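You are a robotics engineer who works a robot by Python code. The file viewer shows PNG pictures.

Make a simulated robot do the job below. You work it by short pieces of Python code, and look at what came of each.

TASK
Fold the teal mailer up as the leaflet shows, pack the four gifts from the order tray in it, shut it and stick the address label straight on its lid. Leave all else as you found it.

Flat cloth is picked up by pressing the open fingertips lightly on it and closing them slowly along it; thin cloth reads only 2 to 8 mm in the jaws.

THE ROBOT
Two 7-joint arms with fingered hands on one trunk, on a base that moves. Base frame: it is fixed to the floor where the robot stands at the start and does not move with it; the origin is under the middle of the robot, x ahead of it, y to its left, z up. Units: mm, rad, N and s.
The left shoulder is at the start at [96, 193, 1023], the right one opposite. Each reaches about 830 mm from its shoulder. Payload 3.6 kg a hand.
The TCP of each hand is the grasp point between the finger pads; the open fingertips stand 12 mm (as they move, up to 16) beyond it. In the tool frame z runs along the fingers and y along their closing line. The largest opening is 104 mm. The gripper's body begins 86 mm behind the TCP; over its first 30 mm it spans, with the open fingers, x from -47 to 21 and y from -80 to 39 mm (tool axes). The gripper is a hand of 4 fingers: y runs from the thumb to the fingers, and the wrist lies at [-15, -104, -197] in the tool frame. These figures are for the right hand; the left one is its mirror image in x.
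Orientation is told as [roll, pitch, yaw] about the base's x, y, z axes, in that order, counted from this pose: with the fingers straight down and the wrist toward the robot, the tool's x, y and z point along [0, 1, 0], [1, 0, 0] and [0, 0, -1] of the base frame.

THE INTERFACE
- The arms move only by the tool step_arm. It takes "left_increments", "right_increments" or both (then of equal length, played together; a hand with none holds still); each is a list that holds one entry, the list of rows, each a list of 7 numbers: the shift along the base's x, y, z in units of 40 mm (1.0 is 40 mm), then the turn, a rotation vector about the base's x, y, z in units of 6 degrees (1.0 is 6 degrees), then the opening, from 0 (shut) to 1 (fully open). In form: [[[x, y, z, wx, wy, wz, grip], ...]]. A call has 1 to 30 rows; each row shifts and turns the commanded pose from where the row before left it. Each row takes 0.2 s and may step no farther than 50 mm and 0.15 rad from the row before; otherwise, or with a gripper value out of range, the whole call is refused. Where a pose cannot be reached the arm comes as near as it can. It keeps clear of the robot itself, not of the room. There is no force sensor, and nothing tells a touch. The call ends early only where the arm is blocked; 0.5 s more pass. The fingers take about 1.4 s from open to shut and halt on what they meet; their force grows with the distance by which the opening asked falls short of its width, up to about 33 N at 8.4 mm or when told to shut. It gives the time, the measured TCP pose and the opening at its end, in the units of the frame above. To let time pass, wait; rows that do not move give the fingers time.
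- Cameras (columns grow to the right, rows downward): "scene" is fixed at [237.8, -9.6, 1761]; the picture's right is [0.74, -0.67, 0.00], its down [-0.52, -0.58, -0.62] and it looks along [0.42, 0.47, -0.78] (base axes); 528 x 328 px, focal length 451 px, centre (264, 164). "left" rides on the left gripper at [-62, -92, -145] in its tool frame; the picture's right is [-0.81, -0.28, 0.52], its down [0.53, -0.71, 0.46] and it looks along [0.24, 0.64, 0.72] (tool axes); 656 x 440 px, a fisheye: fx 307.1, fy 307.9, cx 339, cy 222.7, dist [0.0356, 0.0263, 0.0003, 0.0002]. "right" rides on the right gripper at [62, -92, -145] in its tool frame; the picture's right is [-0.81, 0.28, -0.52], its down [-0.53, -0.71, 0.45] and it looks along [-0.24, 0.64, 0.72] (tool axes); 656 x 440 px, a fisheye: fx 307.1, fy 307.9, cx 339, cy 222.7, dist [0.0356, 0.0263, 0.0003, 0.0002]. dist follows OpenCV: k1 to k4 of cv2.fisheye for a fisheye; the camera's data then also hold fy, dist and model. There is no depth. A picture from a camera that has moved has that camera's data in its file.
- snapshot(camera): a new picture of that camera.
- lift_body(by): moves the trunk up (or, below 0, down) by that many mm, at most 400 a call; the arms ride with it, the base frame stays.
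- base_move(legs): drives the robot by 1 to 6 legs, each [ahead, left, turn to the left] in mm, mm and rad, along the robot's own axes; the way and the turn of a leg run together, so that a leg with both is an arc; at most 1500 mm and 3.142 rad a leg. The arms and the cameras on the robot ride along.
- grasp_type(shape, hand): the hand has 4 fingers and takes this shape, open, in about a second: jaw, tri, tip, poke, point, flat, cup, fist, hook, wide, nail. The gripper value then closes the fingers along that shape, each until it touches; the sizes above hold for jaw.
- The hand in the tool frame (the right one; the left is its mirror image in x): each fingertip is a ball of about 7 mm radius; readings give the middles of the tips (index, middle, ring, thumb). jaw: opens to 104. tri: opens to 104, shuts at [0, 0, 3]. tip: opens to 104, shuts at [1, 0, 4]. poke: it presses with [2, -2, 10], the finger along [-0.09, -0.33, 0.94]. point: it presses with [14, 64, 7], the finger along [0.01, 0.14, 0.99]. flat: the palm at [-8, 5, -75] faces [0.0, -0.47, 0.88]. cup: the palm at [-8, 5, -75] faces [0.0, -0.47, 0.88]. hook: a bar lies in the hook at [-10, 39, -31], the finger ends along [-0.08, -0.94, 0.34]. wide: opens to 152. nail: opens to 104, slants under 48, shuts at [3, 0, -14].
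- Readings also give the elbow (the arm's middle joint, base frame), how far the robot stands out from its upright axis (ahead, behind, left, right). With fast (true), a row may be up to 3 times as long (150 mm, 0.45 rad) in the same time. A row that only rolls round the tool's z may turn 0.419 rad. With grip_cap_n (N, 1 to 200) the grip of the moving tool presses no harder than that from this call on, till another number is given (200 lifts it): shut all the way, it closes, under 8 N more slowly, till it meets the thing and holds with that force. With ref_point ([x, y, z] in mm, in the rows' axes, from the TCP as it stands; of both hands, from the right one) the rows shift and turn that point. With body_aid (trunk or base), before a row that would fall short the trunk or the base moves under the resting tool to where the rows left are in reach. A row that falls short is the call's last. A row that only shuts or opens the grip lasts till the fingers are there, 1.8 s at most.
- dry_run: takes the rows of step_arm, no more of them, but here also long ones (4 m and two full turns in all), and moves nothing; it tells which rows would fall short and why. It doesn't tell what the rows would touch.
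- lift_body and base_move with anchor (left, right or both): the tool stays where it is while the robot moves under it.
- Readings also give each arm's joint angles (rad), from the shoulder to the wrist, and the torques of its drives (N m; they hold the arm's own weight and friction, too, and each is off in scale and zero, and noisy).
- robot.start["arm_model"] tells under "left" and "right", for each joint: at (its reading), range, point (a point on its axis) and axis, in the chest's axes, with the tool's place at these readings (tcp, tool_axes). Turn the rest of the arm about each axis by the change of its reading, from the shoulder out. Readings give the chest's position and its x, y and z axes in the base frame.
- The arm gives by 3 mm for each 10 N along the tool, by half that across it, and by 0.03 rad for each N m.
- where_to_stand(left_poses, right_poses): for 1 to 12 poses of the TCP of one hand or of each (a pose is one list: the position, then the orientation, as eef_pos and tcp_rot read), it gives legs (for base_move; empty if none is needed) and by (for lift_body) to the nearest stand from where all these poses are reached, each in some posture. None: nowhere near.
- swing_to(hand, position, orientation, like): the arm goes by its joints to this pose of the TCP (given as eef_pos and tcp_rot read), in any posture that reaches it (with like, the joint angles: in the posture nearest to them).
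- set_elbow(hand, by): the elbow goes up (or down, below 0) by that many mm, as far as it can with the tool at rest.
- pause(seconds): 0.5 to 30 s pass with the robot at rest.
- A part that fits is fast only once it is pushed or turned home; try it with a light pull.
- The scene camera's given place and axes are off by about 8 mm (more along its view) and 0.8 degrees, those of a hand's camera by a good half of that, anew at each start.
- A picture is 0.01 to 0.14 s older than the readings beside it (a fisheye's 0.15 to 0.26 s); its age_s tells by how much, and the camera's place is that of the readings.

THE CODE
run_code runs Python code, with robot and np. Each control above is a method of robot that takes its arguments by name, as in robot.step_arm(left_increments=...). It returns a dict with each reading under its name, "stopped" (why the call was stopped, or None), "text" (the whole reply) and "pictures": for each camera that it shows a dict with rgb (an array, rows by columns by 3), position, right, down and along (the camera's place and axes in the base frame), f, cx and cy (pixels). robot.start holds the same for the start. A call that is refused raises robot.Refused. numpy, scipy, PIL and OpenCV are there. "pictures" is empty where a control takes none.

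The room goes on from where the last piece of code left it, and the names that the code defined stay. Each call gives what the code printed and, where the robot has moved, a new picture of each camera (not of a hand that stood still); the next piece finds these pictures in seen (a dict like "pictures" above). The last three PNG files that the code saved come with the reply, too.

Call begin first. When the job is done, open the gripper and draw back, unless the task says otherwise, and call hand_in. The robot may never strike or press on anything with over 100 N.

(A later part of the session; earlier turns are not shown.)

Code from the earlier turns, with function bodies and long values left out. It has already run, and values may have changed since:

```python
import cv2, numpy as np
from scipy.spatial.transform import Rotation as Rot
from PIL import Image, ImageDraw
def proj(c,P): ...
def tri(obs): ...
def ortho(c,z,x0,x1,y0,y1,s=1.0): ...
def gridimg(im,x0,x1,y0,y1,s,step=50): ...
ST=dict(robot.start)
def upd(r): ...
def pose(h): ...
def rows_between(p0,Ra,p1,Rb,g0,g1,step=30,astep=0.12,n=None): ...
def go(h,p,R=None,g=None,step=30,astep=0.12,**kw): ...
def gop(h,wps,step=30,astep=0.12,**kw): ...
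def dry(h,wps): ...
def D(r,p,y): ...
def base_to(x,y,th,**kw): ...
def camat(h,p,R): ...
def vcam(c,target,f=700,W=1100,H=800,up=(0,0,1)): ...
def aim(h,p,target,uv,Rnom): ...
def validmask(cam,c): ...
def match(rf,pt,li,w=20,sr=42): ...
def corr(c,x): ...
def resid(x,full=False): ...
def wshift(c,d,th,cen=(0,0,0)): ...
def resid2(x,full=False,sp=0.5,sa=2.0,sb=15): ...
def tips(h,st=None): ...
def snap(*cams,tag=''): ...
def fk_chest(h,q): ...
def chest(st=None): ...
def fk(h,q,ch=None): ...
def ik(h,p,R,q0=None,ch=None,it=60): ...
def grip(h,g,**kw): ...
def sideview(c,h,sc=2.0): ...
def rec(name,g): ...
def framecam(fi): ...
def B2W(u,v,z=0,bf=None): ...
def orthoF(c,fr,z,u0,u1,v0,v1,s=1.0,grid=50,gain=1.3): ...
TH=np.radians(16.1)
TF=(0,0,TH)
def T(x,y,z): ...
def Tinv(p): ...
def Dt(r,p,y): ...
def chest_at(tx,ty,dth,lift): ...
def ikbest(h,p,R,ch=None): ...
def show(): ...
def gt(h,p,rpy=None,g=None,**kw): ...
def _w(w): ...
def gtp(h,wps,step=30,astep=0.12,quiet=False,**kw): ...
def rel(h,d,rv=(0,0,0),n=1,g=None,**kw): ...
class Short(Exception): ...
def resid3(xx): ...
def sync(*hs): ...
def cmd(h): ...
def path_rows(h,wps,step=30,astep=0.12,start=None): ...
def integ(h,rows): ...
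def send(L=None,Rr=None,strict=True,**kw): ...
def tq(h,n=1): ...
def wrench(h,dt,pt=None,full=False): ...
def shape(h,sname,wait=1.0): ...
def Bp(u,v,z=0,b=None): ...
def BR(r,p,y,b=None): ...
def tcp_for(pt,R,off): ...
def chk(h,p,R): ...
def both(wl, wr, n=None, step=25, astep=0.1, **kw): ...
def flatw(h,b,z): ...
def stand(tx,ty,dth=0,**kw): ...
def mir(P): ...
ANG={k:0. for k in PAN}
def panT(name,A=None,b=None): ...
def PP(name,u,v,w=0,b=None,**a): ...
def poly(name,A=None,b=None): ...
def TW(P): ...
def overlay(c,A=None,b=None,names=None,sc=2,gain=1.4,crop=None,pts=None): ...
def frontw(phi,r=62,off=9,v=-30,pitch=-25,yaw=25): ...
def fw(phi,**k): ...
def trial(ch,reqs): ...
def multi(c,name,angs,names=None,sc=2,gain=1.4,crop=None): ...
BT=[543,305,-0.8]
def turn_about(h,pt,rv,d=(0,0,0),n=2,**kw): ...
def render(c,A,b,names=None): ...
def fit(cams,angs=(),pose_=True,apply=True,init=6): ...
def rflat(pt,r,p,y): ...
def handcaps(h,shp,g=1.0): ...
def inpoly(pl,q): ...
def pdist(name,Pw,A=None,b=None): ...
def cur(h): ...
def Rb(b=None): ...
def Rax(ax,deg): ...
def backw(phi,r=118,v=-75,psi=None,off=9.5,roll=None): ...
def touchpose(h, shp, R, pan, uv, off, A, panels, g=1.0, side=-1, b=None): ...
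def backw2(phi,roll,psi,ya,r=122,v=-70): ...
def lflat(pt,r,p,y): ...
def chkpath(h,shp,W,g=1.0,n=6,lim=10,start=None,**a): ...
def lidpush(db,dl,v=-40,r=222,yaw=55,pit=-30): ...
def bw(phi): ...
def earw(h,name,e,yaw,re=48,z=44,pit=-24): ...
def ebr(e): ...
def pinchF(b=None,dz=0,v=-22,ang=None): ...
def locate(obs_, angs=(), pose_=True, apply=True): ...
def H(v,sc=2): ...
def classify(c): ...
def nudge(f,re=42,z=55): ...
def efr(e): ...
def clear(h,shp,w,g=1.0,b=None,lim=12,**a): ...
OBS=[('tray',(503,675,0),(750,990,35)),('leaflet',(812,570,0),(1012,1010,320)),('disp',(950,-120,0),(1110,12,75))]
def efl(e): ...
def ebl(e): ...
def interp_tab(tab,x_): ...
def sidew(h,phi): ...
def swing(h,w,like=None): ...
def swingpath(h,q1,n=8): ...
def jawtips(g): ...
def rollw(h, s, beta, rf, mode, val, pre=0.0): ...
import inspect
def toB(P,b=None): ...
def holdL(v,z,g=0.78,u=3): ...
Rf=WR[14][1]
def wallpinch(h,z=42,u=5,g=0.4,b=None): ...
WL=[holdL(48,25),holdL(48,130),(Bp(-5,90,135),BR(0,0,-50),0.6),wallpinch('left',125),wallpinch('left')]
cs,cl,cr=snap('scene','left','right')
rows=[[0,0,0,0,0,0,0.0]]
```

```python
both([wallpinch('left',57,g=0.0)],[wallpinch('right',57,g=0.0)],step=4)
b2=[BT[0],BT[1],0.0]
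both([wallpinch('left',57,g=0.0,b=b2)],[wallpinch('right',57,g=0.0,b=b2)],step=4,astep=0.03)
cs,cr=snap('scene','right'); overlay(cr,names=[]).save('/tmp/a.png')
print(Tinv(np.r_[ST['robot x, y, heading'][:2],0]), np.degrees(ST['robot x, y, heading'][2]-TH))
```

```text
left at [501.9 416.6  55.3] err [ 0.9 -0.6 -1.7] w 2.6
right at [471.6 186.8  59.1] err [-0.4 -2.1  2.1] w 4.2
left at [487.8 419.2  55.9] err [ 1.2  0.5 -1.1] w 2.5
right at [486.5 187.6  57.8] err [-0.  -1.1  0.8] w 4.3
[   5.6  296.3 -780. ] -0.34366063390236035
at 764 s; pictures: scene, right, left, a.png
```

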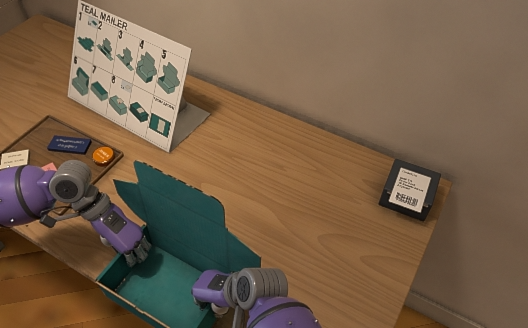

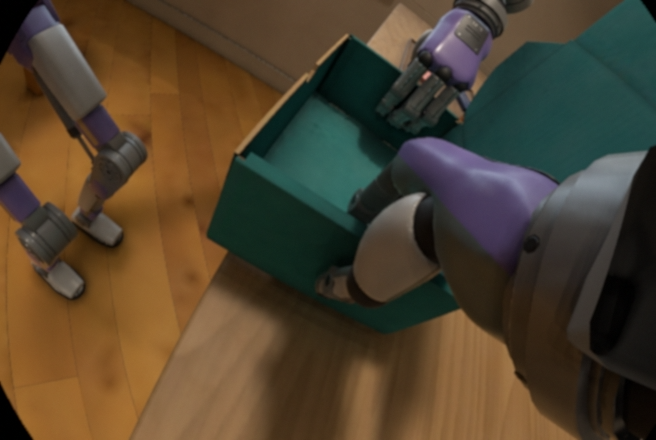

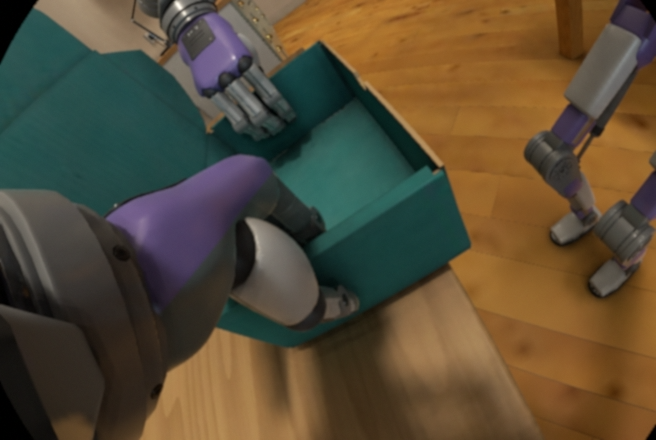

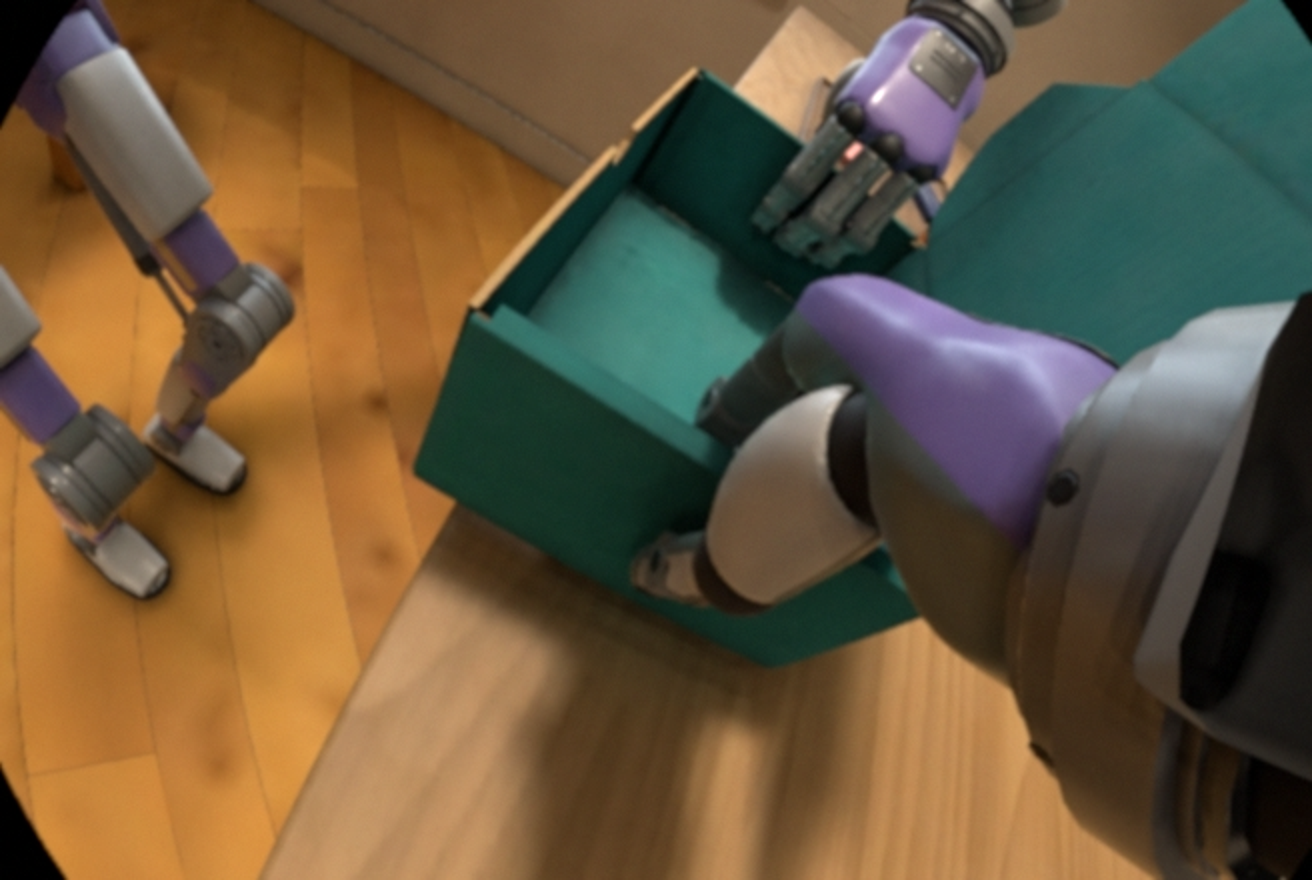

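```python
stand(85,436,0)
pl,Rl=cur('left'); pr,Rr=cur('right'); print(pl,pr)
d=pl-pr; yaw=np.degrees(np.arctan2(-d[0],d[1])); m=(pl+pr)/2
BT[:]=[m[0]-5,m[1],yaw]
both([(np.r_[pl[:2],42],Rl,0.0)],[(np.r_[pr[:2],42],Rr,0.0)],step=3)
rows=[[0,0,0,0,0,0,0.4]]; send(rows,rows); 
both([(np.r_[pl[:2],135],Rl,0.4)],[(np.r_[pr[:2],135],Rr,0.4)],step=15)
upd(robot.pause(seconds=0.5))
cs,cl,cr=snap('scene','left','right'); fit([cs],['lid'],True)
overlay(cl).save('/tmp/a.png'); overlay(cs,sc=3,crop=(0,80,300,328)).save('/tmp/b.png')
```

```text
base [-41.9, 444.9, 0.28] [551.0, 280.0, 493.0, 490.0]
[567.  560.3  56. ] [565.2 328.6  58.3]
left at [566.8 560.1  41.8] err [-0.2 -0.3 -0.2] w 2.1
right at [564.5 329.3  42.7] err [-0.8  0.6  0.7] w 5.3
left at [566.9 558.3 134.6] err [-0.2 -2.  -0.4] w 40.6
right at [564.4 329.8 135. ] err [-0.8  1.2 -0. ] w 40.0
fit [560.  446.    0.4] {'lid': np.float64(-1.8)} cost 634 -> 571
at 773 s; pictures: scene, right, left, a.png, b.png
```

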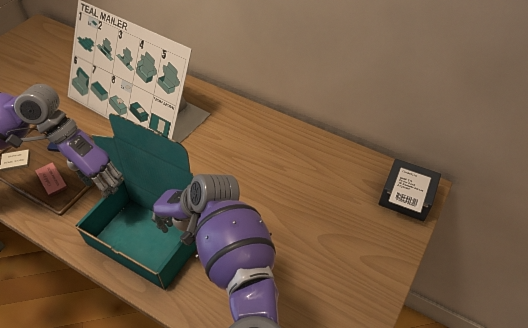

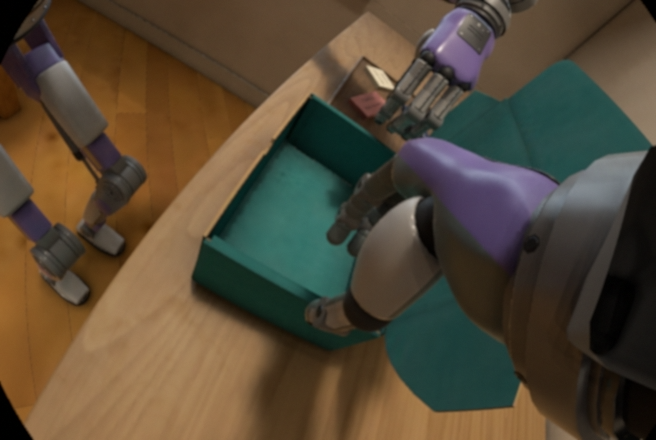

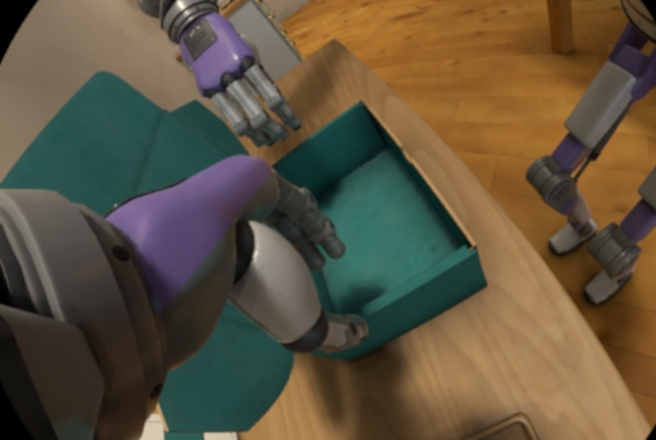

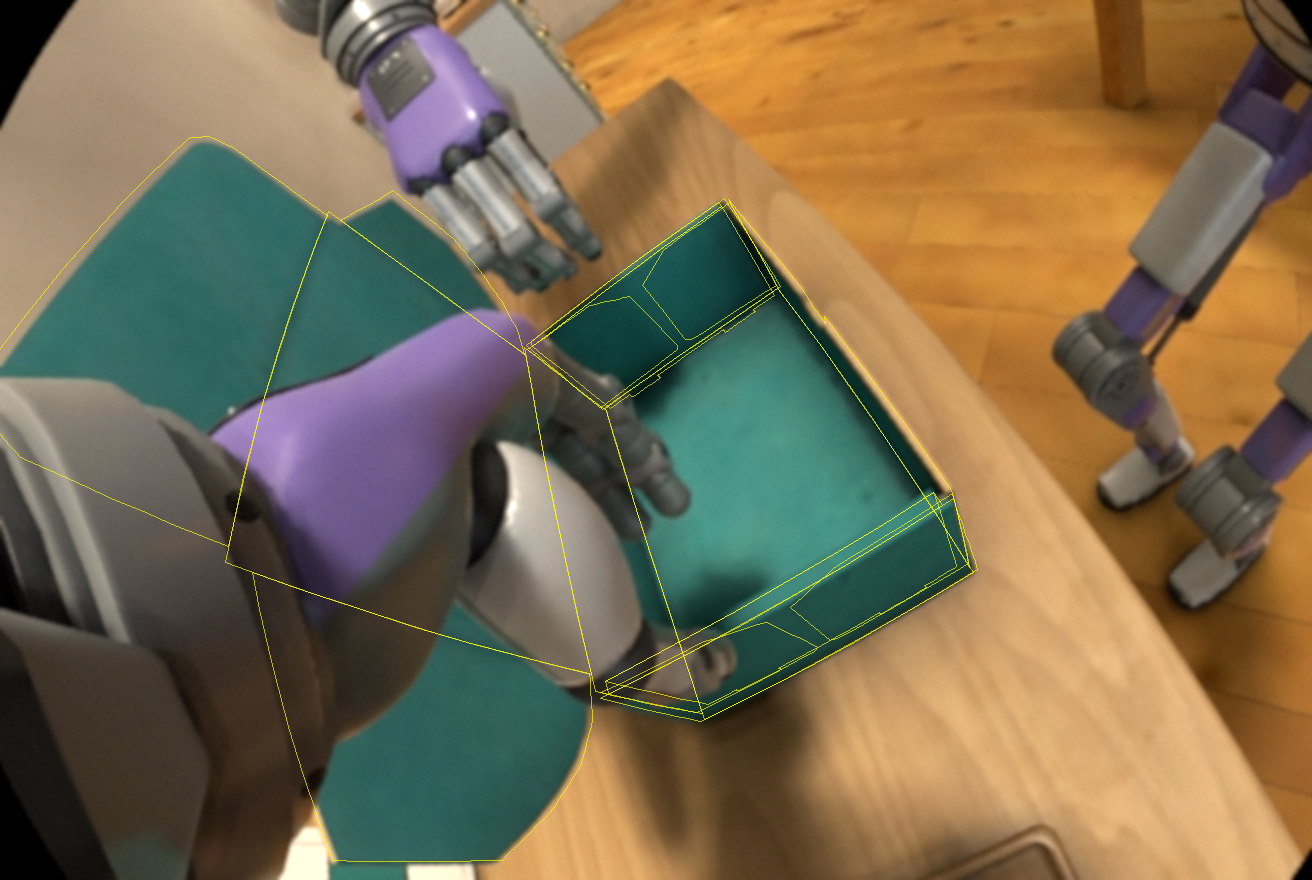

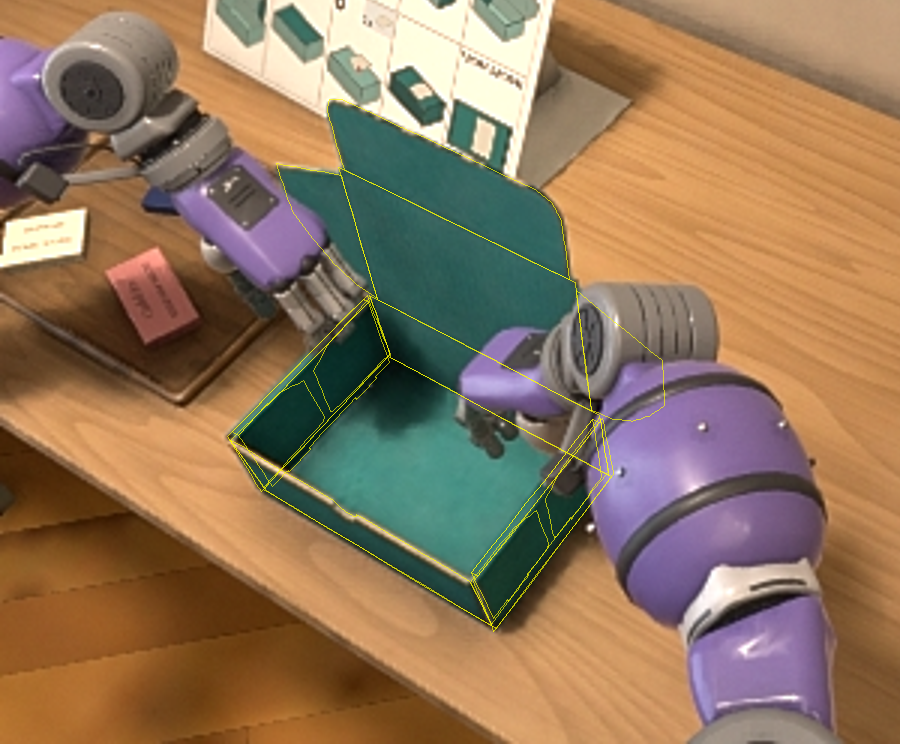

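```python
print(OBS)
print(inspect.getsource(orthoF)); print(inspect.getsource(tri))
Wr=[(np.array([560,270,150.]),D(0,0,70),1.0),(np.array([540,220,150.]),D(0,0,15),1.0)]
print(dry('right',[_w(w) for w in Wr])[:300])
gtp('right',Wr,step=20); print(ST['right_joint angles'])
Wl=[(np.array([550,660,150.]),D(0,0,-70),1.0),(np.array([600,900,130.]),D(0,0,0),1.0)]
print(dry('left',[_w(w) for w in Wl])[:300])
gtp('left',Wl,step=25); upd(robot.pause(seconds=0.5)); print(ST['left_joint angles'])
g1=snap('left',tag='g1'); overlay(g1,names=[],gain=1.2).save('/tmp/a.png')
```

```text
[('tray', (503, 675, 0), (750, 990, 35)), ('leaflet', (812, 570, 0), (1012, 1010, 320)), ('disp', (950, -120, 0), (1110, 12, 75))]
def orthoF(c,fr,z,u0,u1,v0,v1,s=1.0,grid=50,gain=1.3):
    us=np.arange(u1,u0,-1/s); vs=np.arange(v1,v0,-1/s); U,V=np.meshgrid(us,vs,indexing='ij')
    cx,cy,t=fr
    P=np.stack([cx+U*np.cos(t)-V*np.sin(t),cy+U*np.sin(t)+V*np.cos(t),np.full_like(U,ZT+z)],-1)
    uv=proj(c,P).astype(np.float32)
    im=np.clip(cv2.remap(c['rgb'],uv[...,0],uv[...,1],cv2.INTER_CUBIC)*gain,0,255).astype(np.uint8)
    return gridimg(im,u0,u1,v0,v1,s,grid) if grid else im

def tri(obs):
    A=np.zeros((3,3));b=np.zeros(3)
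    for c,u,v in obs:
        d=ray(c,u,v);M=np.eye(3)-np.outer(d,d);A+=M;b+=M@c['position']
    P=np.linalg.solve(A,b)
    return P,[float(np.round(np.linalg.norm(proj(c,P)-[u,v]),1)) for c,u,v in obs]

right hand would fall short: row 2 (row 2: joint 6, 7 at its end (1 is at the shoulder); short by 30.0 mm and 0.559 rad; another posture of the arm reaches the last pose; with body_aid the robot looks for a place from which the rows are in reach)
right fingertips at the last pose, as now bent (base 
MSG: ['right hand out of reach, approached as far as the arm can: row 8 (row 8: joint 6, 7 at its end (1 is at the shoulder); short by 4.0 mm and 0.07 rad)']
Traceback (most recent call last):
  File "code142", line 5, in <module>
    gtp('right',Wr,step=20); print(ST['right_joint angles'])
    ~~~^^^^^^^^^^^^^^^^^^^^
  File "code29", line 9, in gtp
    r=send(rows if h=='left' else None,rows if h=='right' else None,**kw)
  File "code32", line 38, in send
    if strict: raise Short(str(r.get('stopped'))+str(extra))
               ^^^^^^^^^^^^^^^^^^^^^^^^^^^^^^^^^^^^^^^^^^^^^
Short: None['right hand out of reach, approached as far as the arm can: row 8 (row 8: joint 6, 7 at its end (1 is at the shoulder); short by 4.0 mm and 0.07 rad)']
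at 777 s; pictures: scene, right
```

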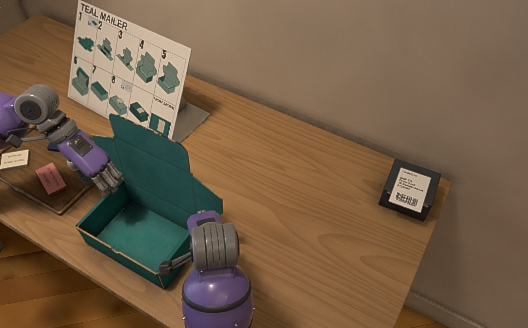

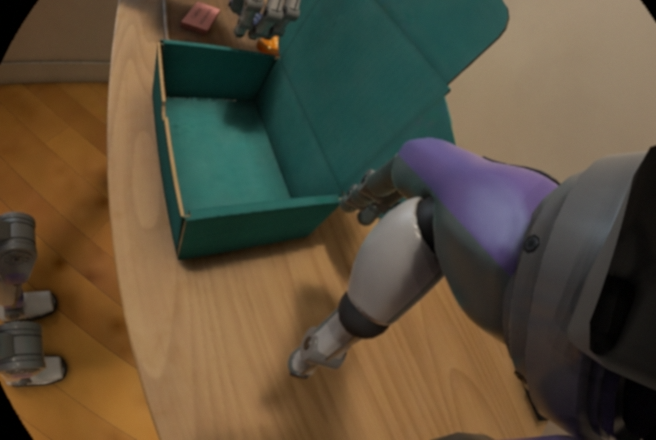

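```python
def go(h,W,**kw):
    t=dry(h,[_w(w) for w in W])
    if 'every row' not in t: raise RuntimeError(t[:500])
    return gtp(h,W,**kw)
sync('right')
go('right',[(np.array([520,150,160.]),D(0,-10,55),1.0),(np.array([500,0,170.]),D(0,-25,55),1.0)],step=25)
print(ST['right_joint angles'])
tgt=(np.array([500,20,170.]),D(0,-25,30))
ww=_w(tgt)
for s0 in ([1.3,0.8,-1,2.1,0.8,-1.4,1],[0.8,1.0,-0.3,2.0,1.5,-1.2,-0.3]):
    q,e,a=ik('right',ww[0],ww[1],np.array(s0)); print(q.round(2),e,a); swingpath('right',q,10)
```

```text
right at [498.5  -0.6 167.4] err [-1.5 -0.6 -2.6] aerr 0.6 w 97.7
[0.637, 0.984, 0.7, 1.552, -1.227, 1.737, 2.166]
[ 0.6  2.4 -0.9  2.   1.   0.8  0.8] 0.20266399711652605 0.030578953228185893
    [558.  65. 232.] [198. -23. 155.]
    [541. 126. 265.] [197. -42. 194.]
    [520. 175. 286.] [197. -56. 236.]
    [503. 209. 301.] [196. -63. 278.]
    [498. 229. 311.] [195. -65. 321.]
    [509. 235. 314.] [194. -60. 364.]
    [531. 225. 305.] [192. -50. 406.]
    [559. 192. 285.] [190. -34. 446.]
    [580. 135. 257.] [188. -12. 485.]
    [582.  54. 233.] [186.  15. 520.]
[ 0.1  0.9  1.   2.   1.8 -1.2 -0.6] 0.1958311522735085 0.03212046836930349
    [558.  65. 232.] [198. -23. 155.]
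    [554.  78. 345.] [188. -23. 153.]
    [533.  50. 445.] [178. -23. 152.]
    [516. -12. 514.] [169. -22. 151.]
    [518. -89. 539.] [159. -22. 151.]
    [ 544. -157.  518.] [149. -22. 151.]
    [ 588. -185.  455.] [139. -22. 152.]
    [ 627. -155.  369.] [130. -22. 154.]
    [633. -66. 287.] [120. -21. 156.]
    [582.  54. 232.] [110. -21. 159.]
at 782 s; pictures: scene, right
```

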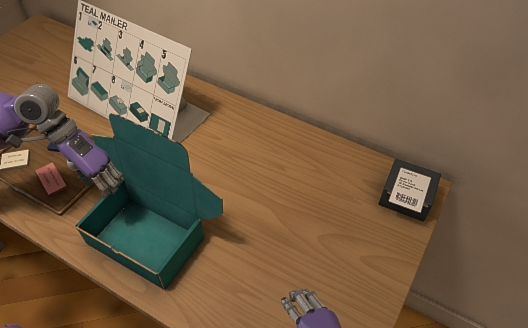

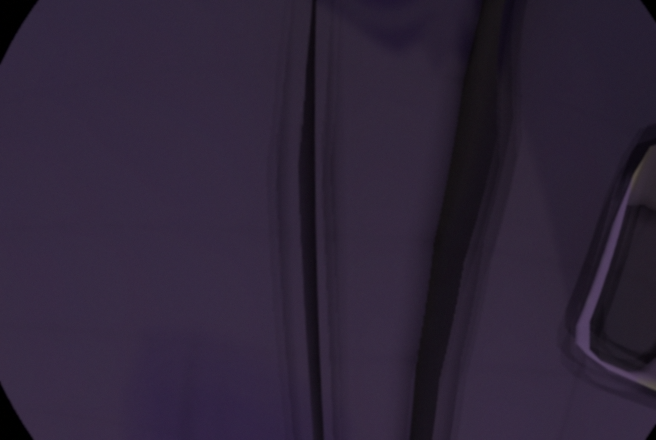

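```python
try:
    swing('right',tgt,like=q)
except robot.Refused as e: print('refused',e)
Wl=[(np.array([550,660,150.]),D(0,0,-70),1.0),(np.array([600,900,130.]),D(0,0,0),1.0)]
go('left',Wl,step=25); upd(robot.pause(seconds=0.5)); print(ST['left_joint angles'])
g1=snap('left',tag='g1'); overlay(g1,names=[],gain=1.2).save('/tmp/a.png')
```

```text
swing right [499.3  19.6 169. ] err [-0.7 -0.4 -1. ] [-0.04, 1.01, 1.04, 1.99, 1.86, -1.12, -0.61]
left at [599.  899.1 129.9] err [-1.  -0.9 -0.1] aerr 0.3 w 101.3
[1.538, 1.545, -0.883, 1.744, 1.436, -1.014, 0.227]
at 792 s; pictures: scene, right, left, a.png
```

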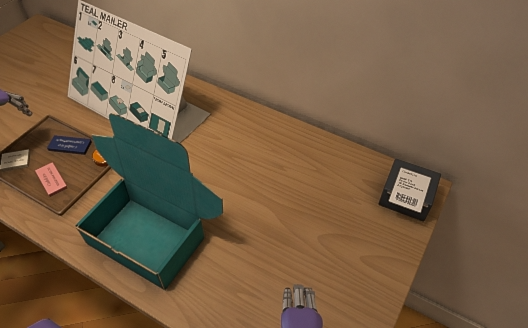

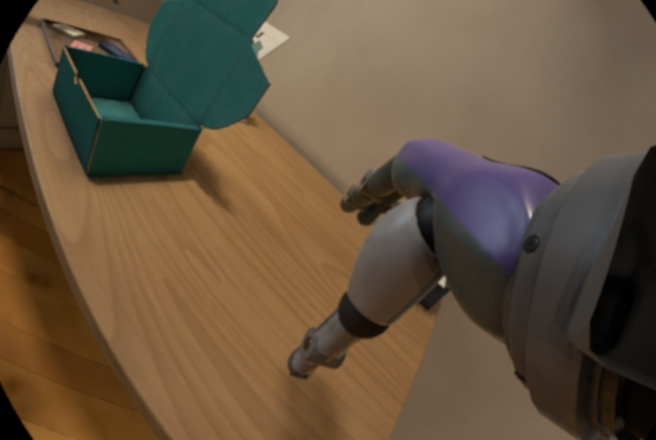

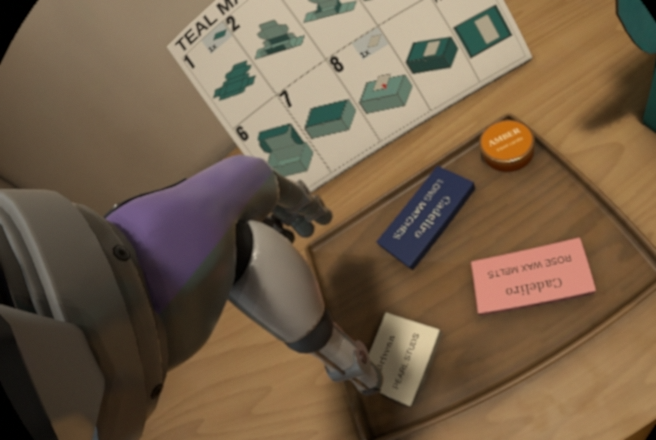

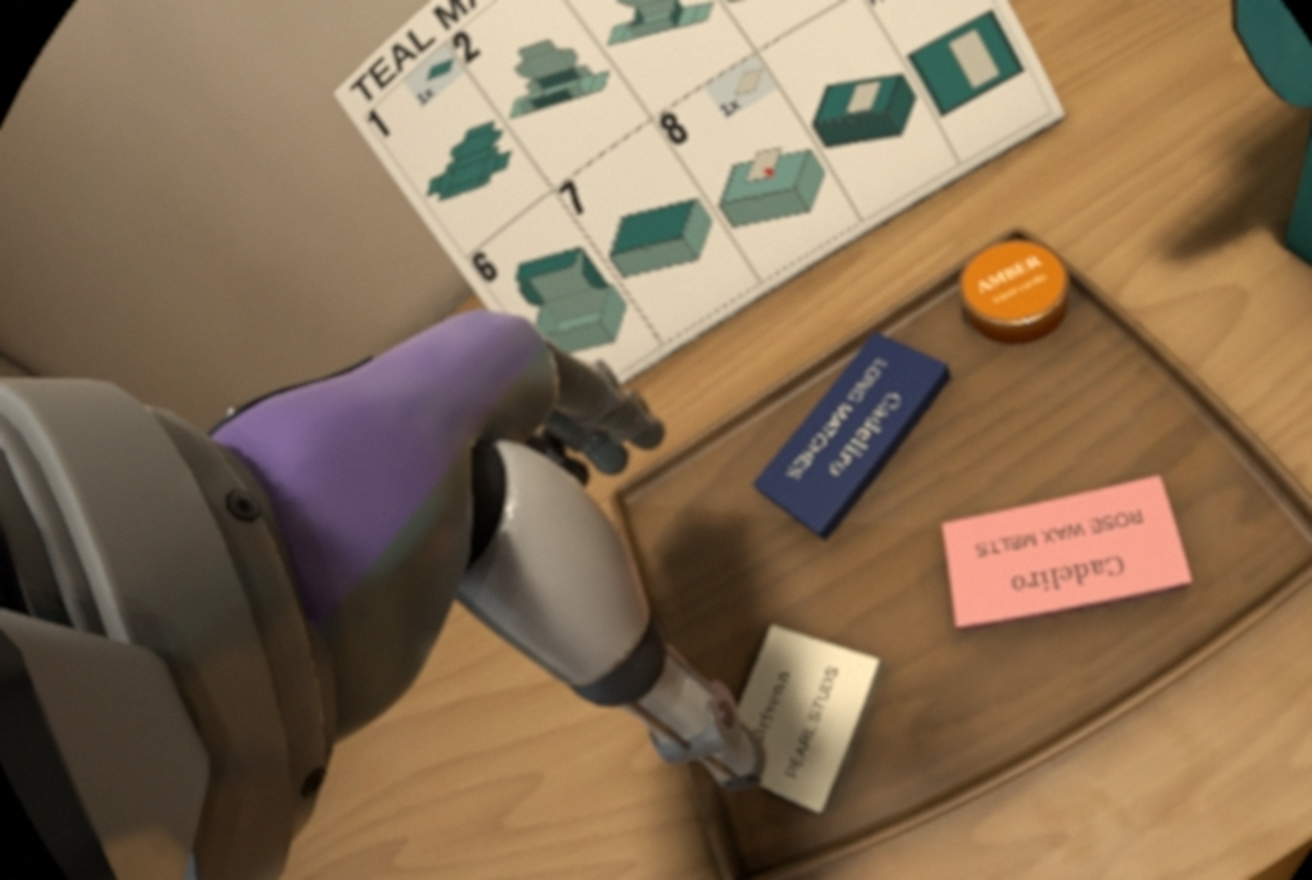

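```python
go('left',[(np.array([540,1010,90.]),D(0,-20,-10),1.0)],step=25); upd(robot.pause(seconds=0.6))
g2=snap('left',tag='g2'); overlay(g2,names=[],gain=1.2).save('/tmp/a.png')
go('left',[(np.array([600,900,130.]),D(0,0,0),1.0),(np.array([690,870,110.]),D(0,5,0),1.0)],step=25); upd(robot.pause(seconds=0.6))
g3=snap('left',tag='g3'); overlay(g3,names=[],gain=1.2).save('/tmp/b.png')
gs=snap('scene',tag='gs')
```

```text
left at [ 539.1 1008.5   89.5] err [-0.9 -1.5 -0.5] aerr 0.3 w 101.3
left at [688.4 867.4 109. ] err [-1.6 -2.6 -1. ] aerr 0.2 w 101.3
at 802 s; pictures: scene, left, a.png, b.png
```

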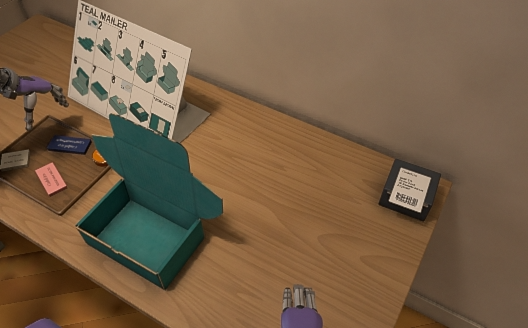

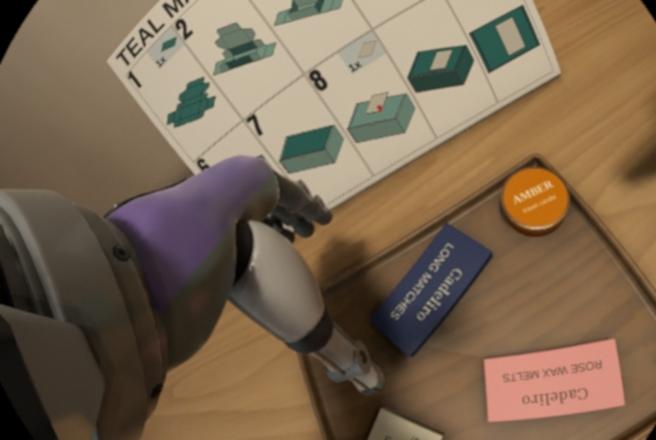

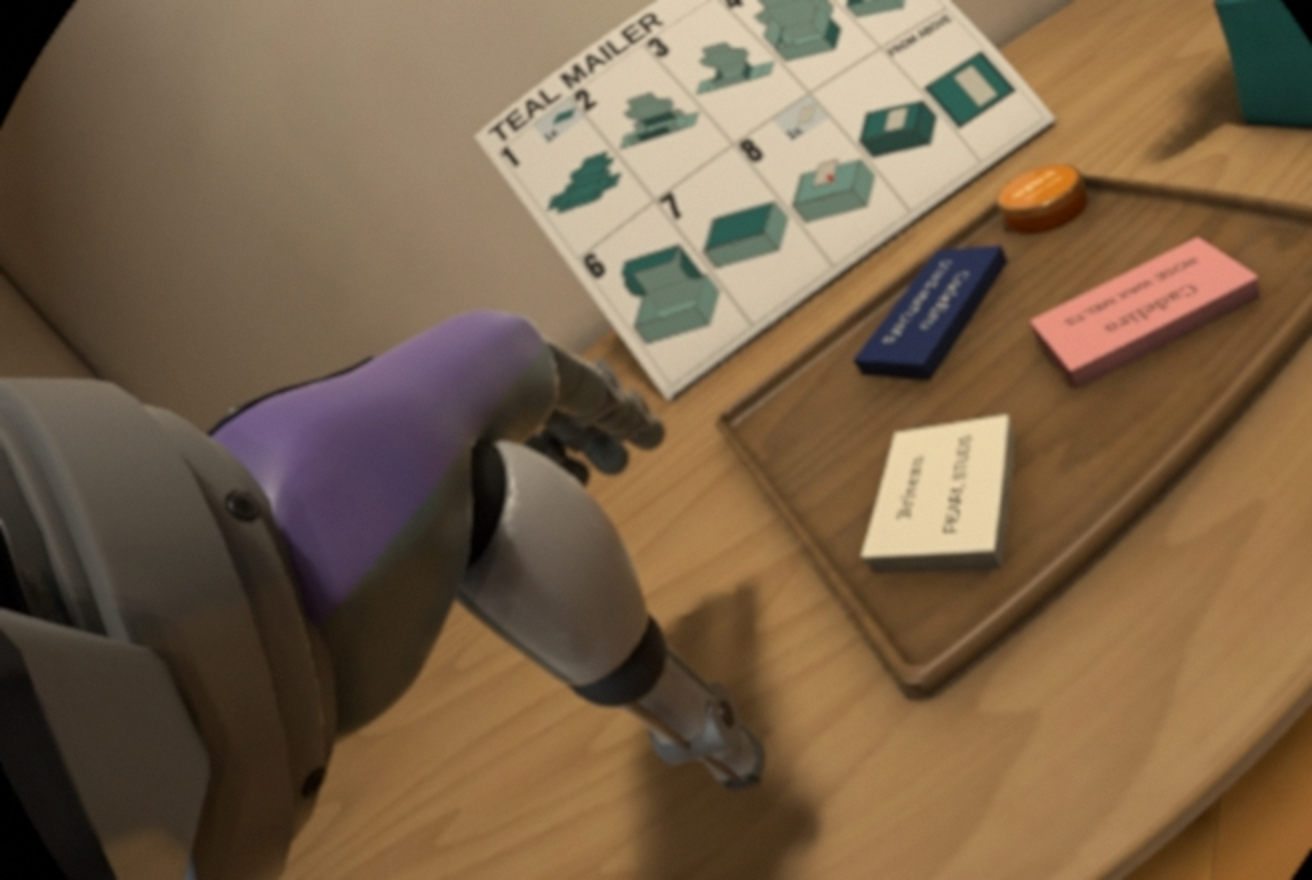

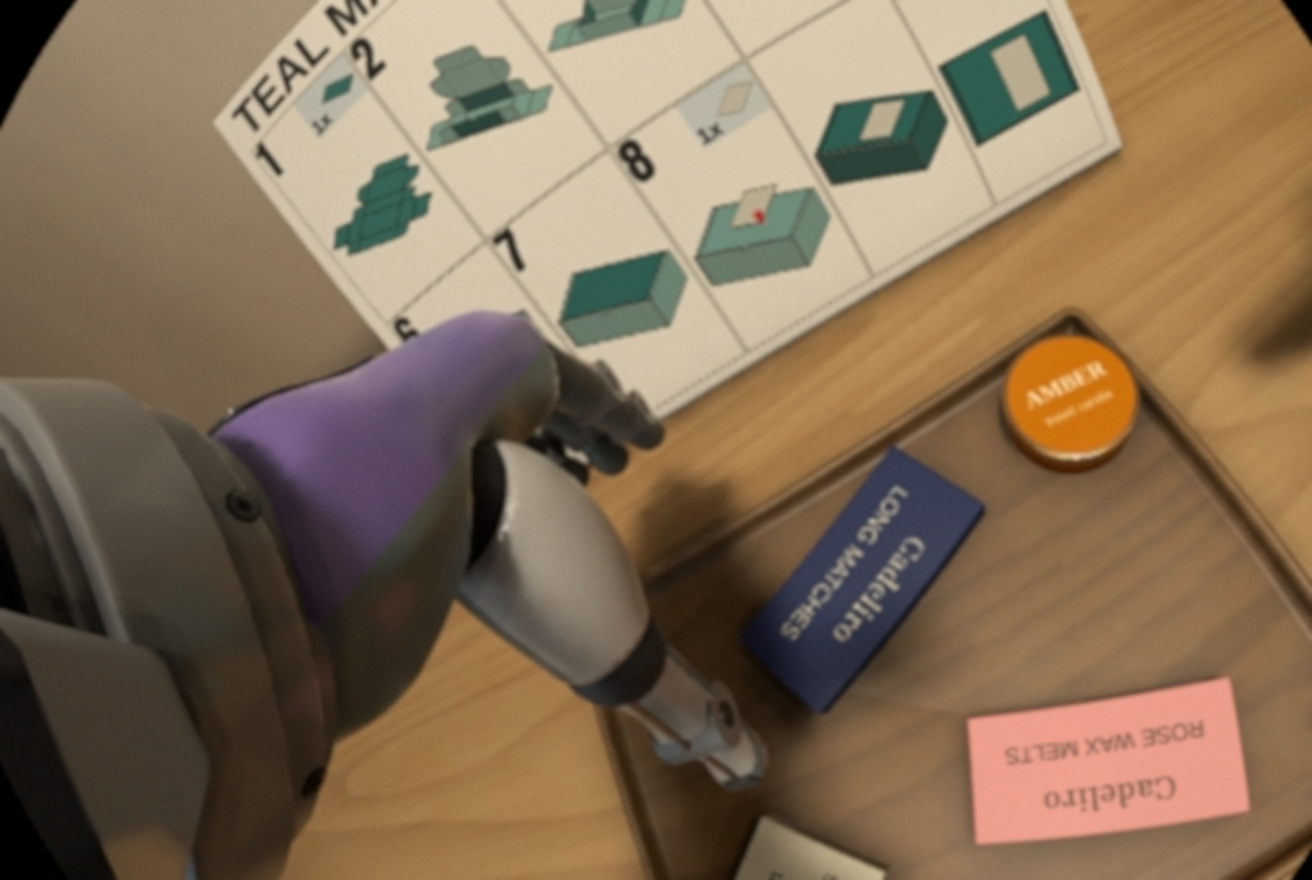

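```python
def t3(*obs):
    P,e=tri([(c,(u+0.5)/2-0.5,(v+0.5)/2-0.5) for c,u,v in obs]); return Tinv(P),e
G={}
C={'pink':[((943,523),(1031,322),(968,719)),((1160,476),(1199,238),(1227,678)),((1190,580),(1257,277),(1249,811)),((957,626),(1070,371),(977,843))],
 'blue':[((879,333),(953,249),(893,447)),((948,366),(1002,247),(984,509)),((822,533),(926,365),(817,710)),((754,483),(856,360),(743,636))],
 'cream':[((772,626),(895,431),(763,817)),((879,659),(1009,415),(886,869)),((819,811),(995,552),None),(None,(862,556),None)]}
for n,cs_ in C.items():
    Ps=[]
    for c in cs_:
        obs=[(g,)+p for g,p in zip((g1,g2,g3),c) if p is not None]
        if len(obs)>1:
            P,e=t3(*obs); print(n,P.round(1),e); Ps.append(P)
    G[n]=np.array(Ps)
print('candle',t3((g1,1014,281),(g2,1041,185),(g3,1071,396)))
# bottom corners seen in g2
for nm,(top,bot) in {'pink':((1070,371),(1075,386)),'blue':((926,365),(929,379)),'cream':((995,552),(998,568))}.items():
    i={'pink':3,'blue':2,'cream':2}[nm]; P=G[nm][i]
    zs=np.arange(-5,30,0.5); e=[np.linalg.norm((proj(g2,TW(np.array([P[0],P[1],z])))+0.5)*2-0.5-bot) for z in zs]; print(nm,'top',P[2].round(1),'bottom',zs[np.argmin(e)],round(min(e),1))
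orthoF(g1,TF,20,480,780,660,1010,3).save('/tmp/a.png'); orthoF(g3,TF,20,480,780,660,1010,3).save('/tmp/b.png')
```

```text
pink [614.2 815.8  15.9] [0.7, 0.9, 0.7]
pink [575.9 723.8  15.8] [0.6, 1.1, 1.6]
pink [532.4 742.2  16.6] [0.9, 0.6, 0.6]
pink [570.3 833.7  16.1] [0.3, 0.6, 0.3]
blue [727.1 783.6  16.7] [2.3, 5.3, 5.0]
blue [683.8 768.6  17.4] [0.9, 0.6, 0.8]
blue [644.  867.5  15.3] [0.3, 1.8, 2.4]
blue [689.1 886.2  16.2] [1.1, 1.0, 0.2]
cream [612.8 907.4  18.7] [0.8, 0.7, 0.6]
cream [574.7 869.2  16.5] [1.0, 1.3, 0.8]
cream [525.3 919.6  17.1] [1.6, 1.8]
candle (array([700.1, 711.1,  25.2]), [0.8, 1.4, 1.4])
pink top 16.1 bottom 7.0 1.8
blue top 15.3 bottom 6.0 0.2
cream top 17.1 bottom 6.5 0.2
at 802 s; pictures: a.png, b.png
```

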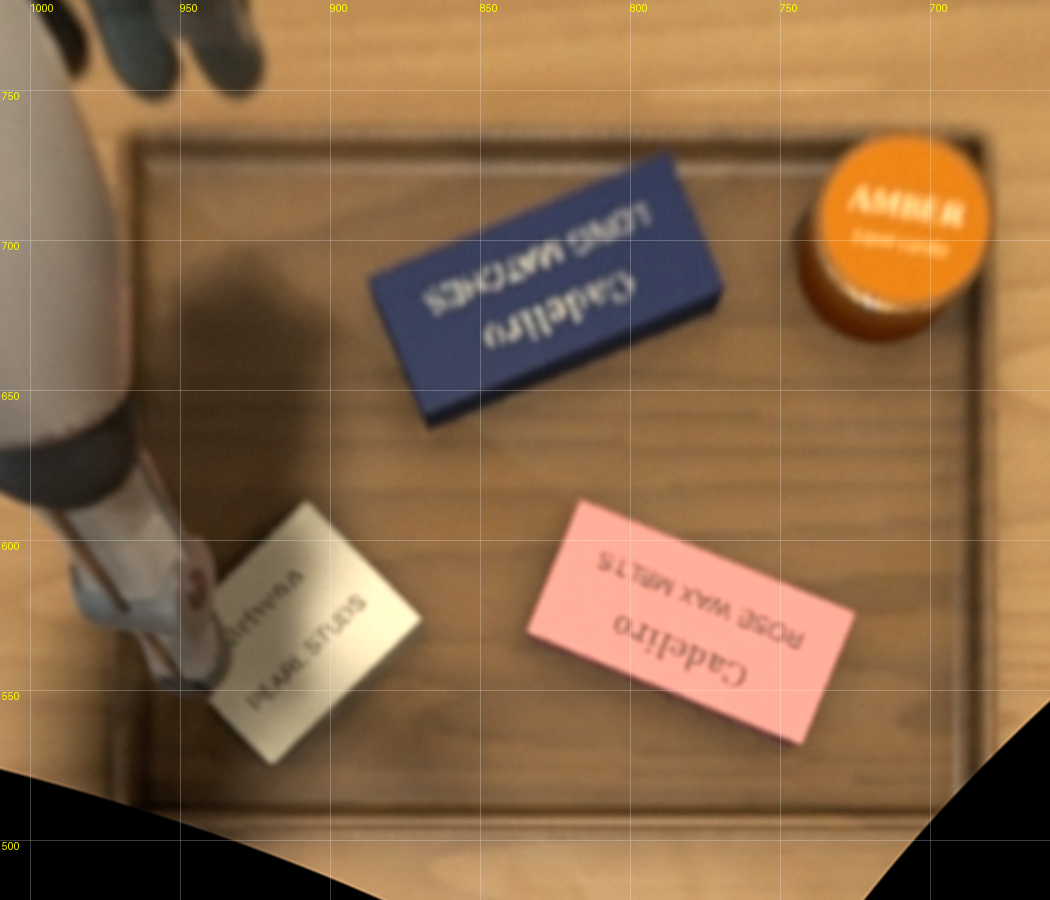

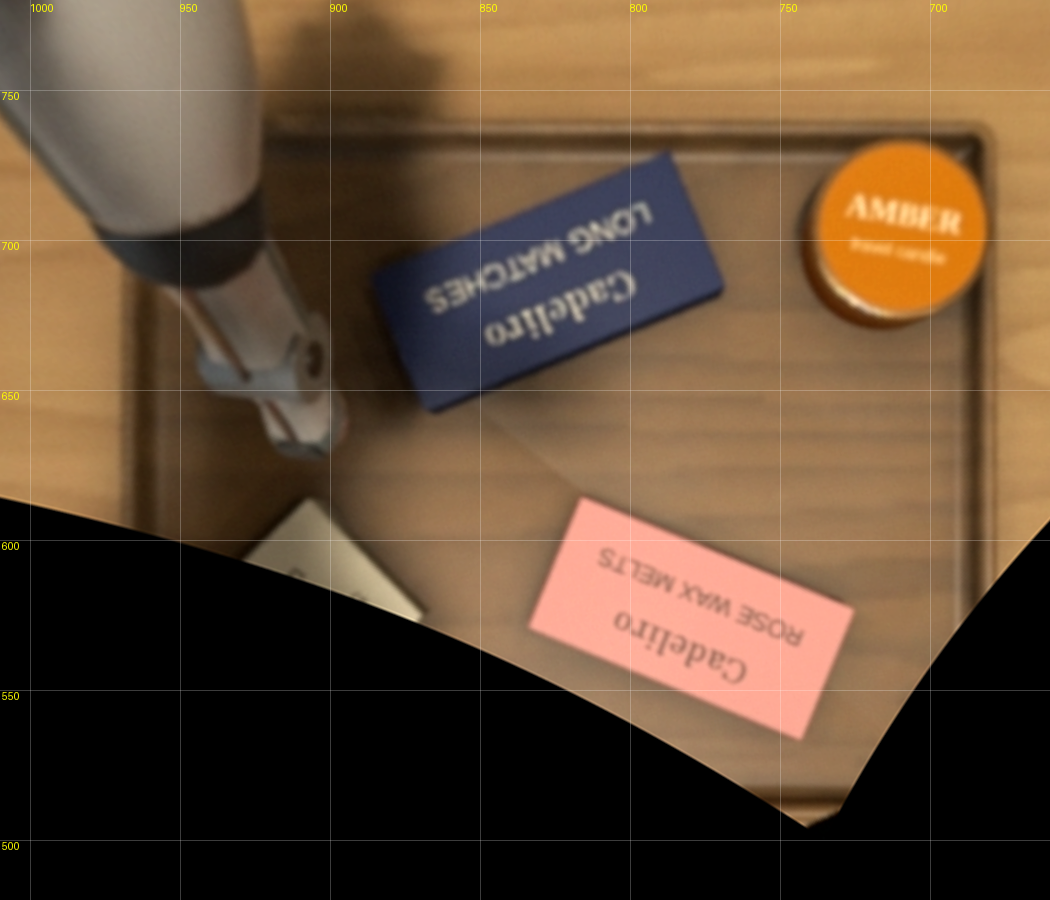

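```python
def crop(c,x,y,r=40,sc=8,gain=1.5):
    im=np.clip(c['rgb']*gain,0,255).astype(np.uint8); I=Image.fromarray(im).crop((x-r,y-r,x+r,y+r)).resize((2*r*sc,2*r*sc),Image.BICUBIC); return I
ims=[]
for z in (6,10,14,18):
    a=orthoF(g2,TF,z,700,770,900,1000,3,grid=10,gain=1.8); b=orthoF(g1,TF,z,700,770,900,1000,3,grid=10,gain=1.8)
    ims.append(np.vstack([np.array(a.convert('RGB')),np.array(b.convert('RGB'))]))
Image.fromarray(np.hstack(ims)).save('/tmp/a.png')
crop(g2,500,110,60,8).save('/tmp/b.png')
shape('left','tri')
def tooltips(h):
    p,R=pose(h); return ((tips(h)-p)@R).round(1)
for g in (1.0,0.6,0.45):
    grip('left',g); upd(robot.pause(seconds=0.5)); print(g,ST['left_width'],tooltips('left').tolist())
```

```text
1.0 101.4 [[-8.9, 59.2, 3.2], [8.1, 59.1, 3.7], [25.3, -7.2, -55.5], [-0.2, -58.6, 1.9]]
0.6 63.3 [[-8.9, 37.9, 3.1], [9.0, 37.6, 3.5], [25.3, -7.2, -55.5], [0.8, -39.6, 2.8]]
0.45 46.2 [[-9.2, 32.0, 4.0], [9.5, 31.3, 3.8], [25.3, -7.2, -55.5], [-0.3, -30.8, 3.2]]
at 811 s; pictures: scene, left, a.png, b.png
```

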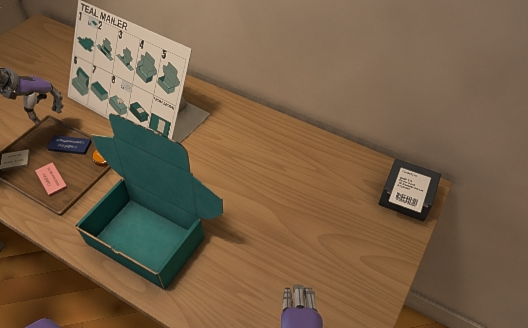

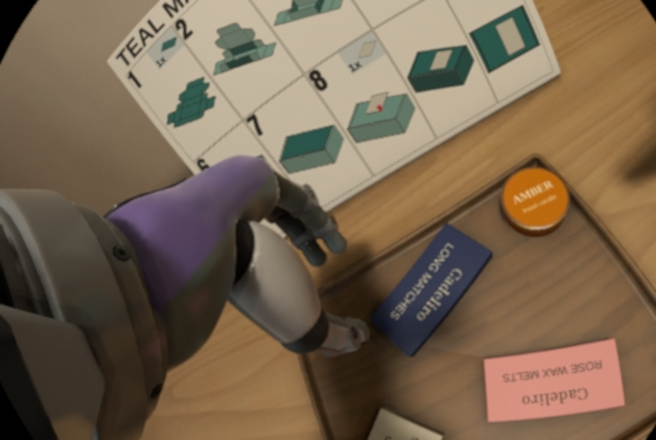

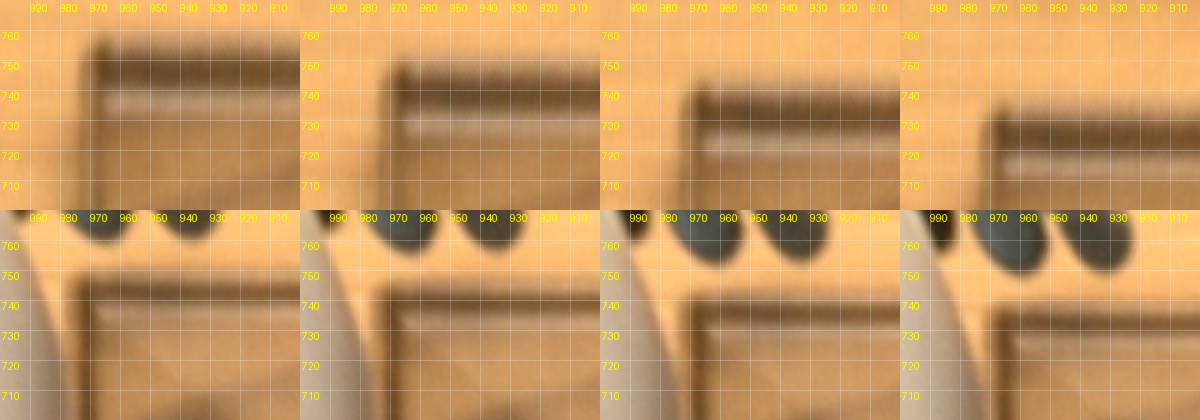

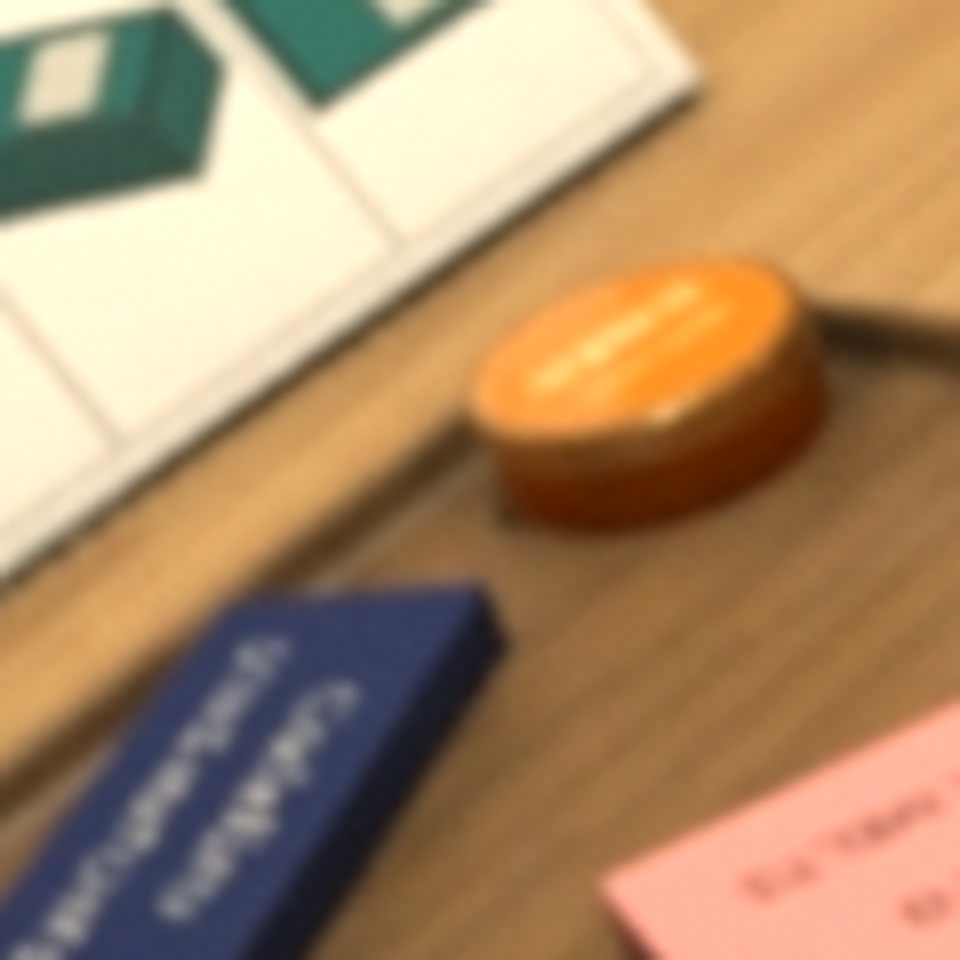

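```python
GF={'blue':dict(c=(686,826.5),yaw=21.5,w=47.5,l=108,top=16.3),'pink':dict(c=(573.2,778.9),yaw=-22.6,w=47.3,l=99.4,top=16.1),'cream':dict(c=(569,913.5),yaw=-45.6,w=70.6,l=54,top=17.3)}
def gcorn(n):
    g=GF[n]; R=Rot.from_euler('z',g['yaw'],degrees=True).as_matrix()
    return [np.array([g['c'][0],g['c'][1],g['top']])+R@np.array([a*g['w']/2,b*g['l']/2,0]) for a,b in((1,1),(1,-1),(-1,-1),(-1,1))]
g=GF['blue']
go('left',[(np.array([*g['c'],50.]),D(0,0,g['yaw']),0.58)],step=15); upd(robot.pause(seconds=0.6))
c=snap('left'); overlay(c,names=[],pts=gcorn('blue'),gain=1.6).save('/tmp/a.png')
print(ST['left_joint angles'])
```

```text
left at [686.  824.8  50.2] err [ 0.  -1.7  0.2] aerr 0.4 w 60.7
[1.506, 1.098, -0.902, 1.646, 0.817, -1.234, 0.881]
at 815 s; pictures: scene, left, a.png
```

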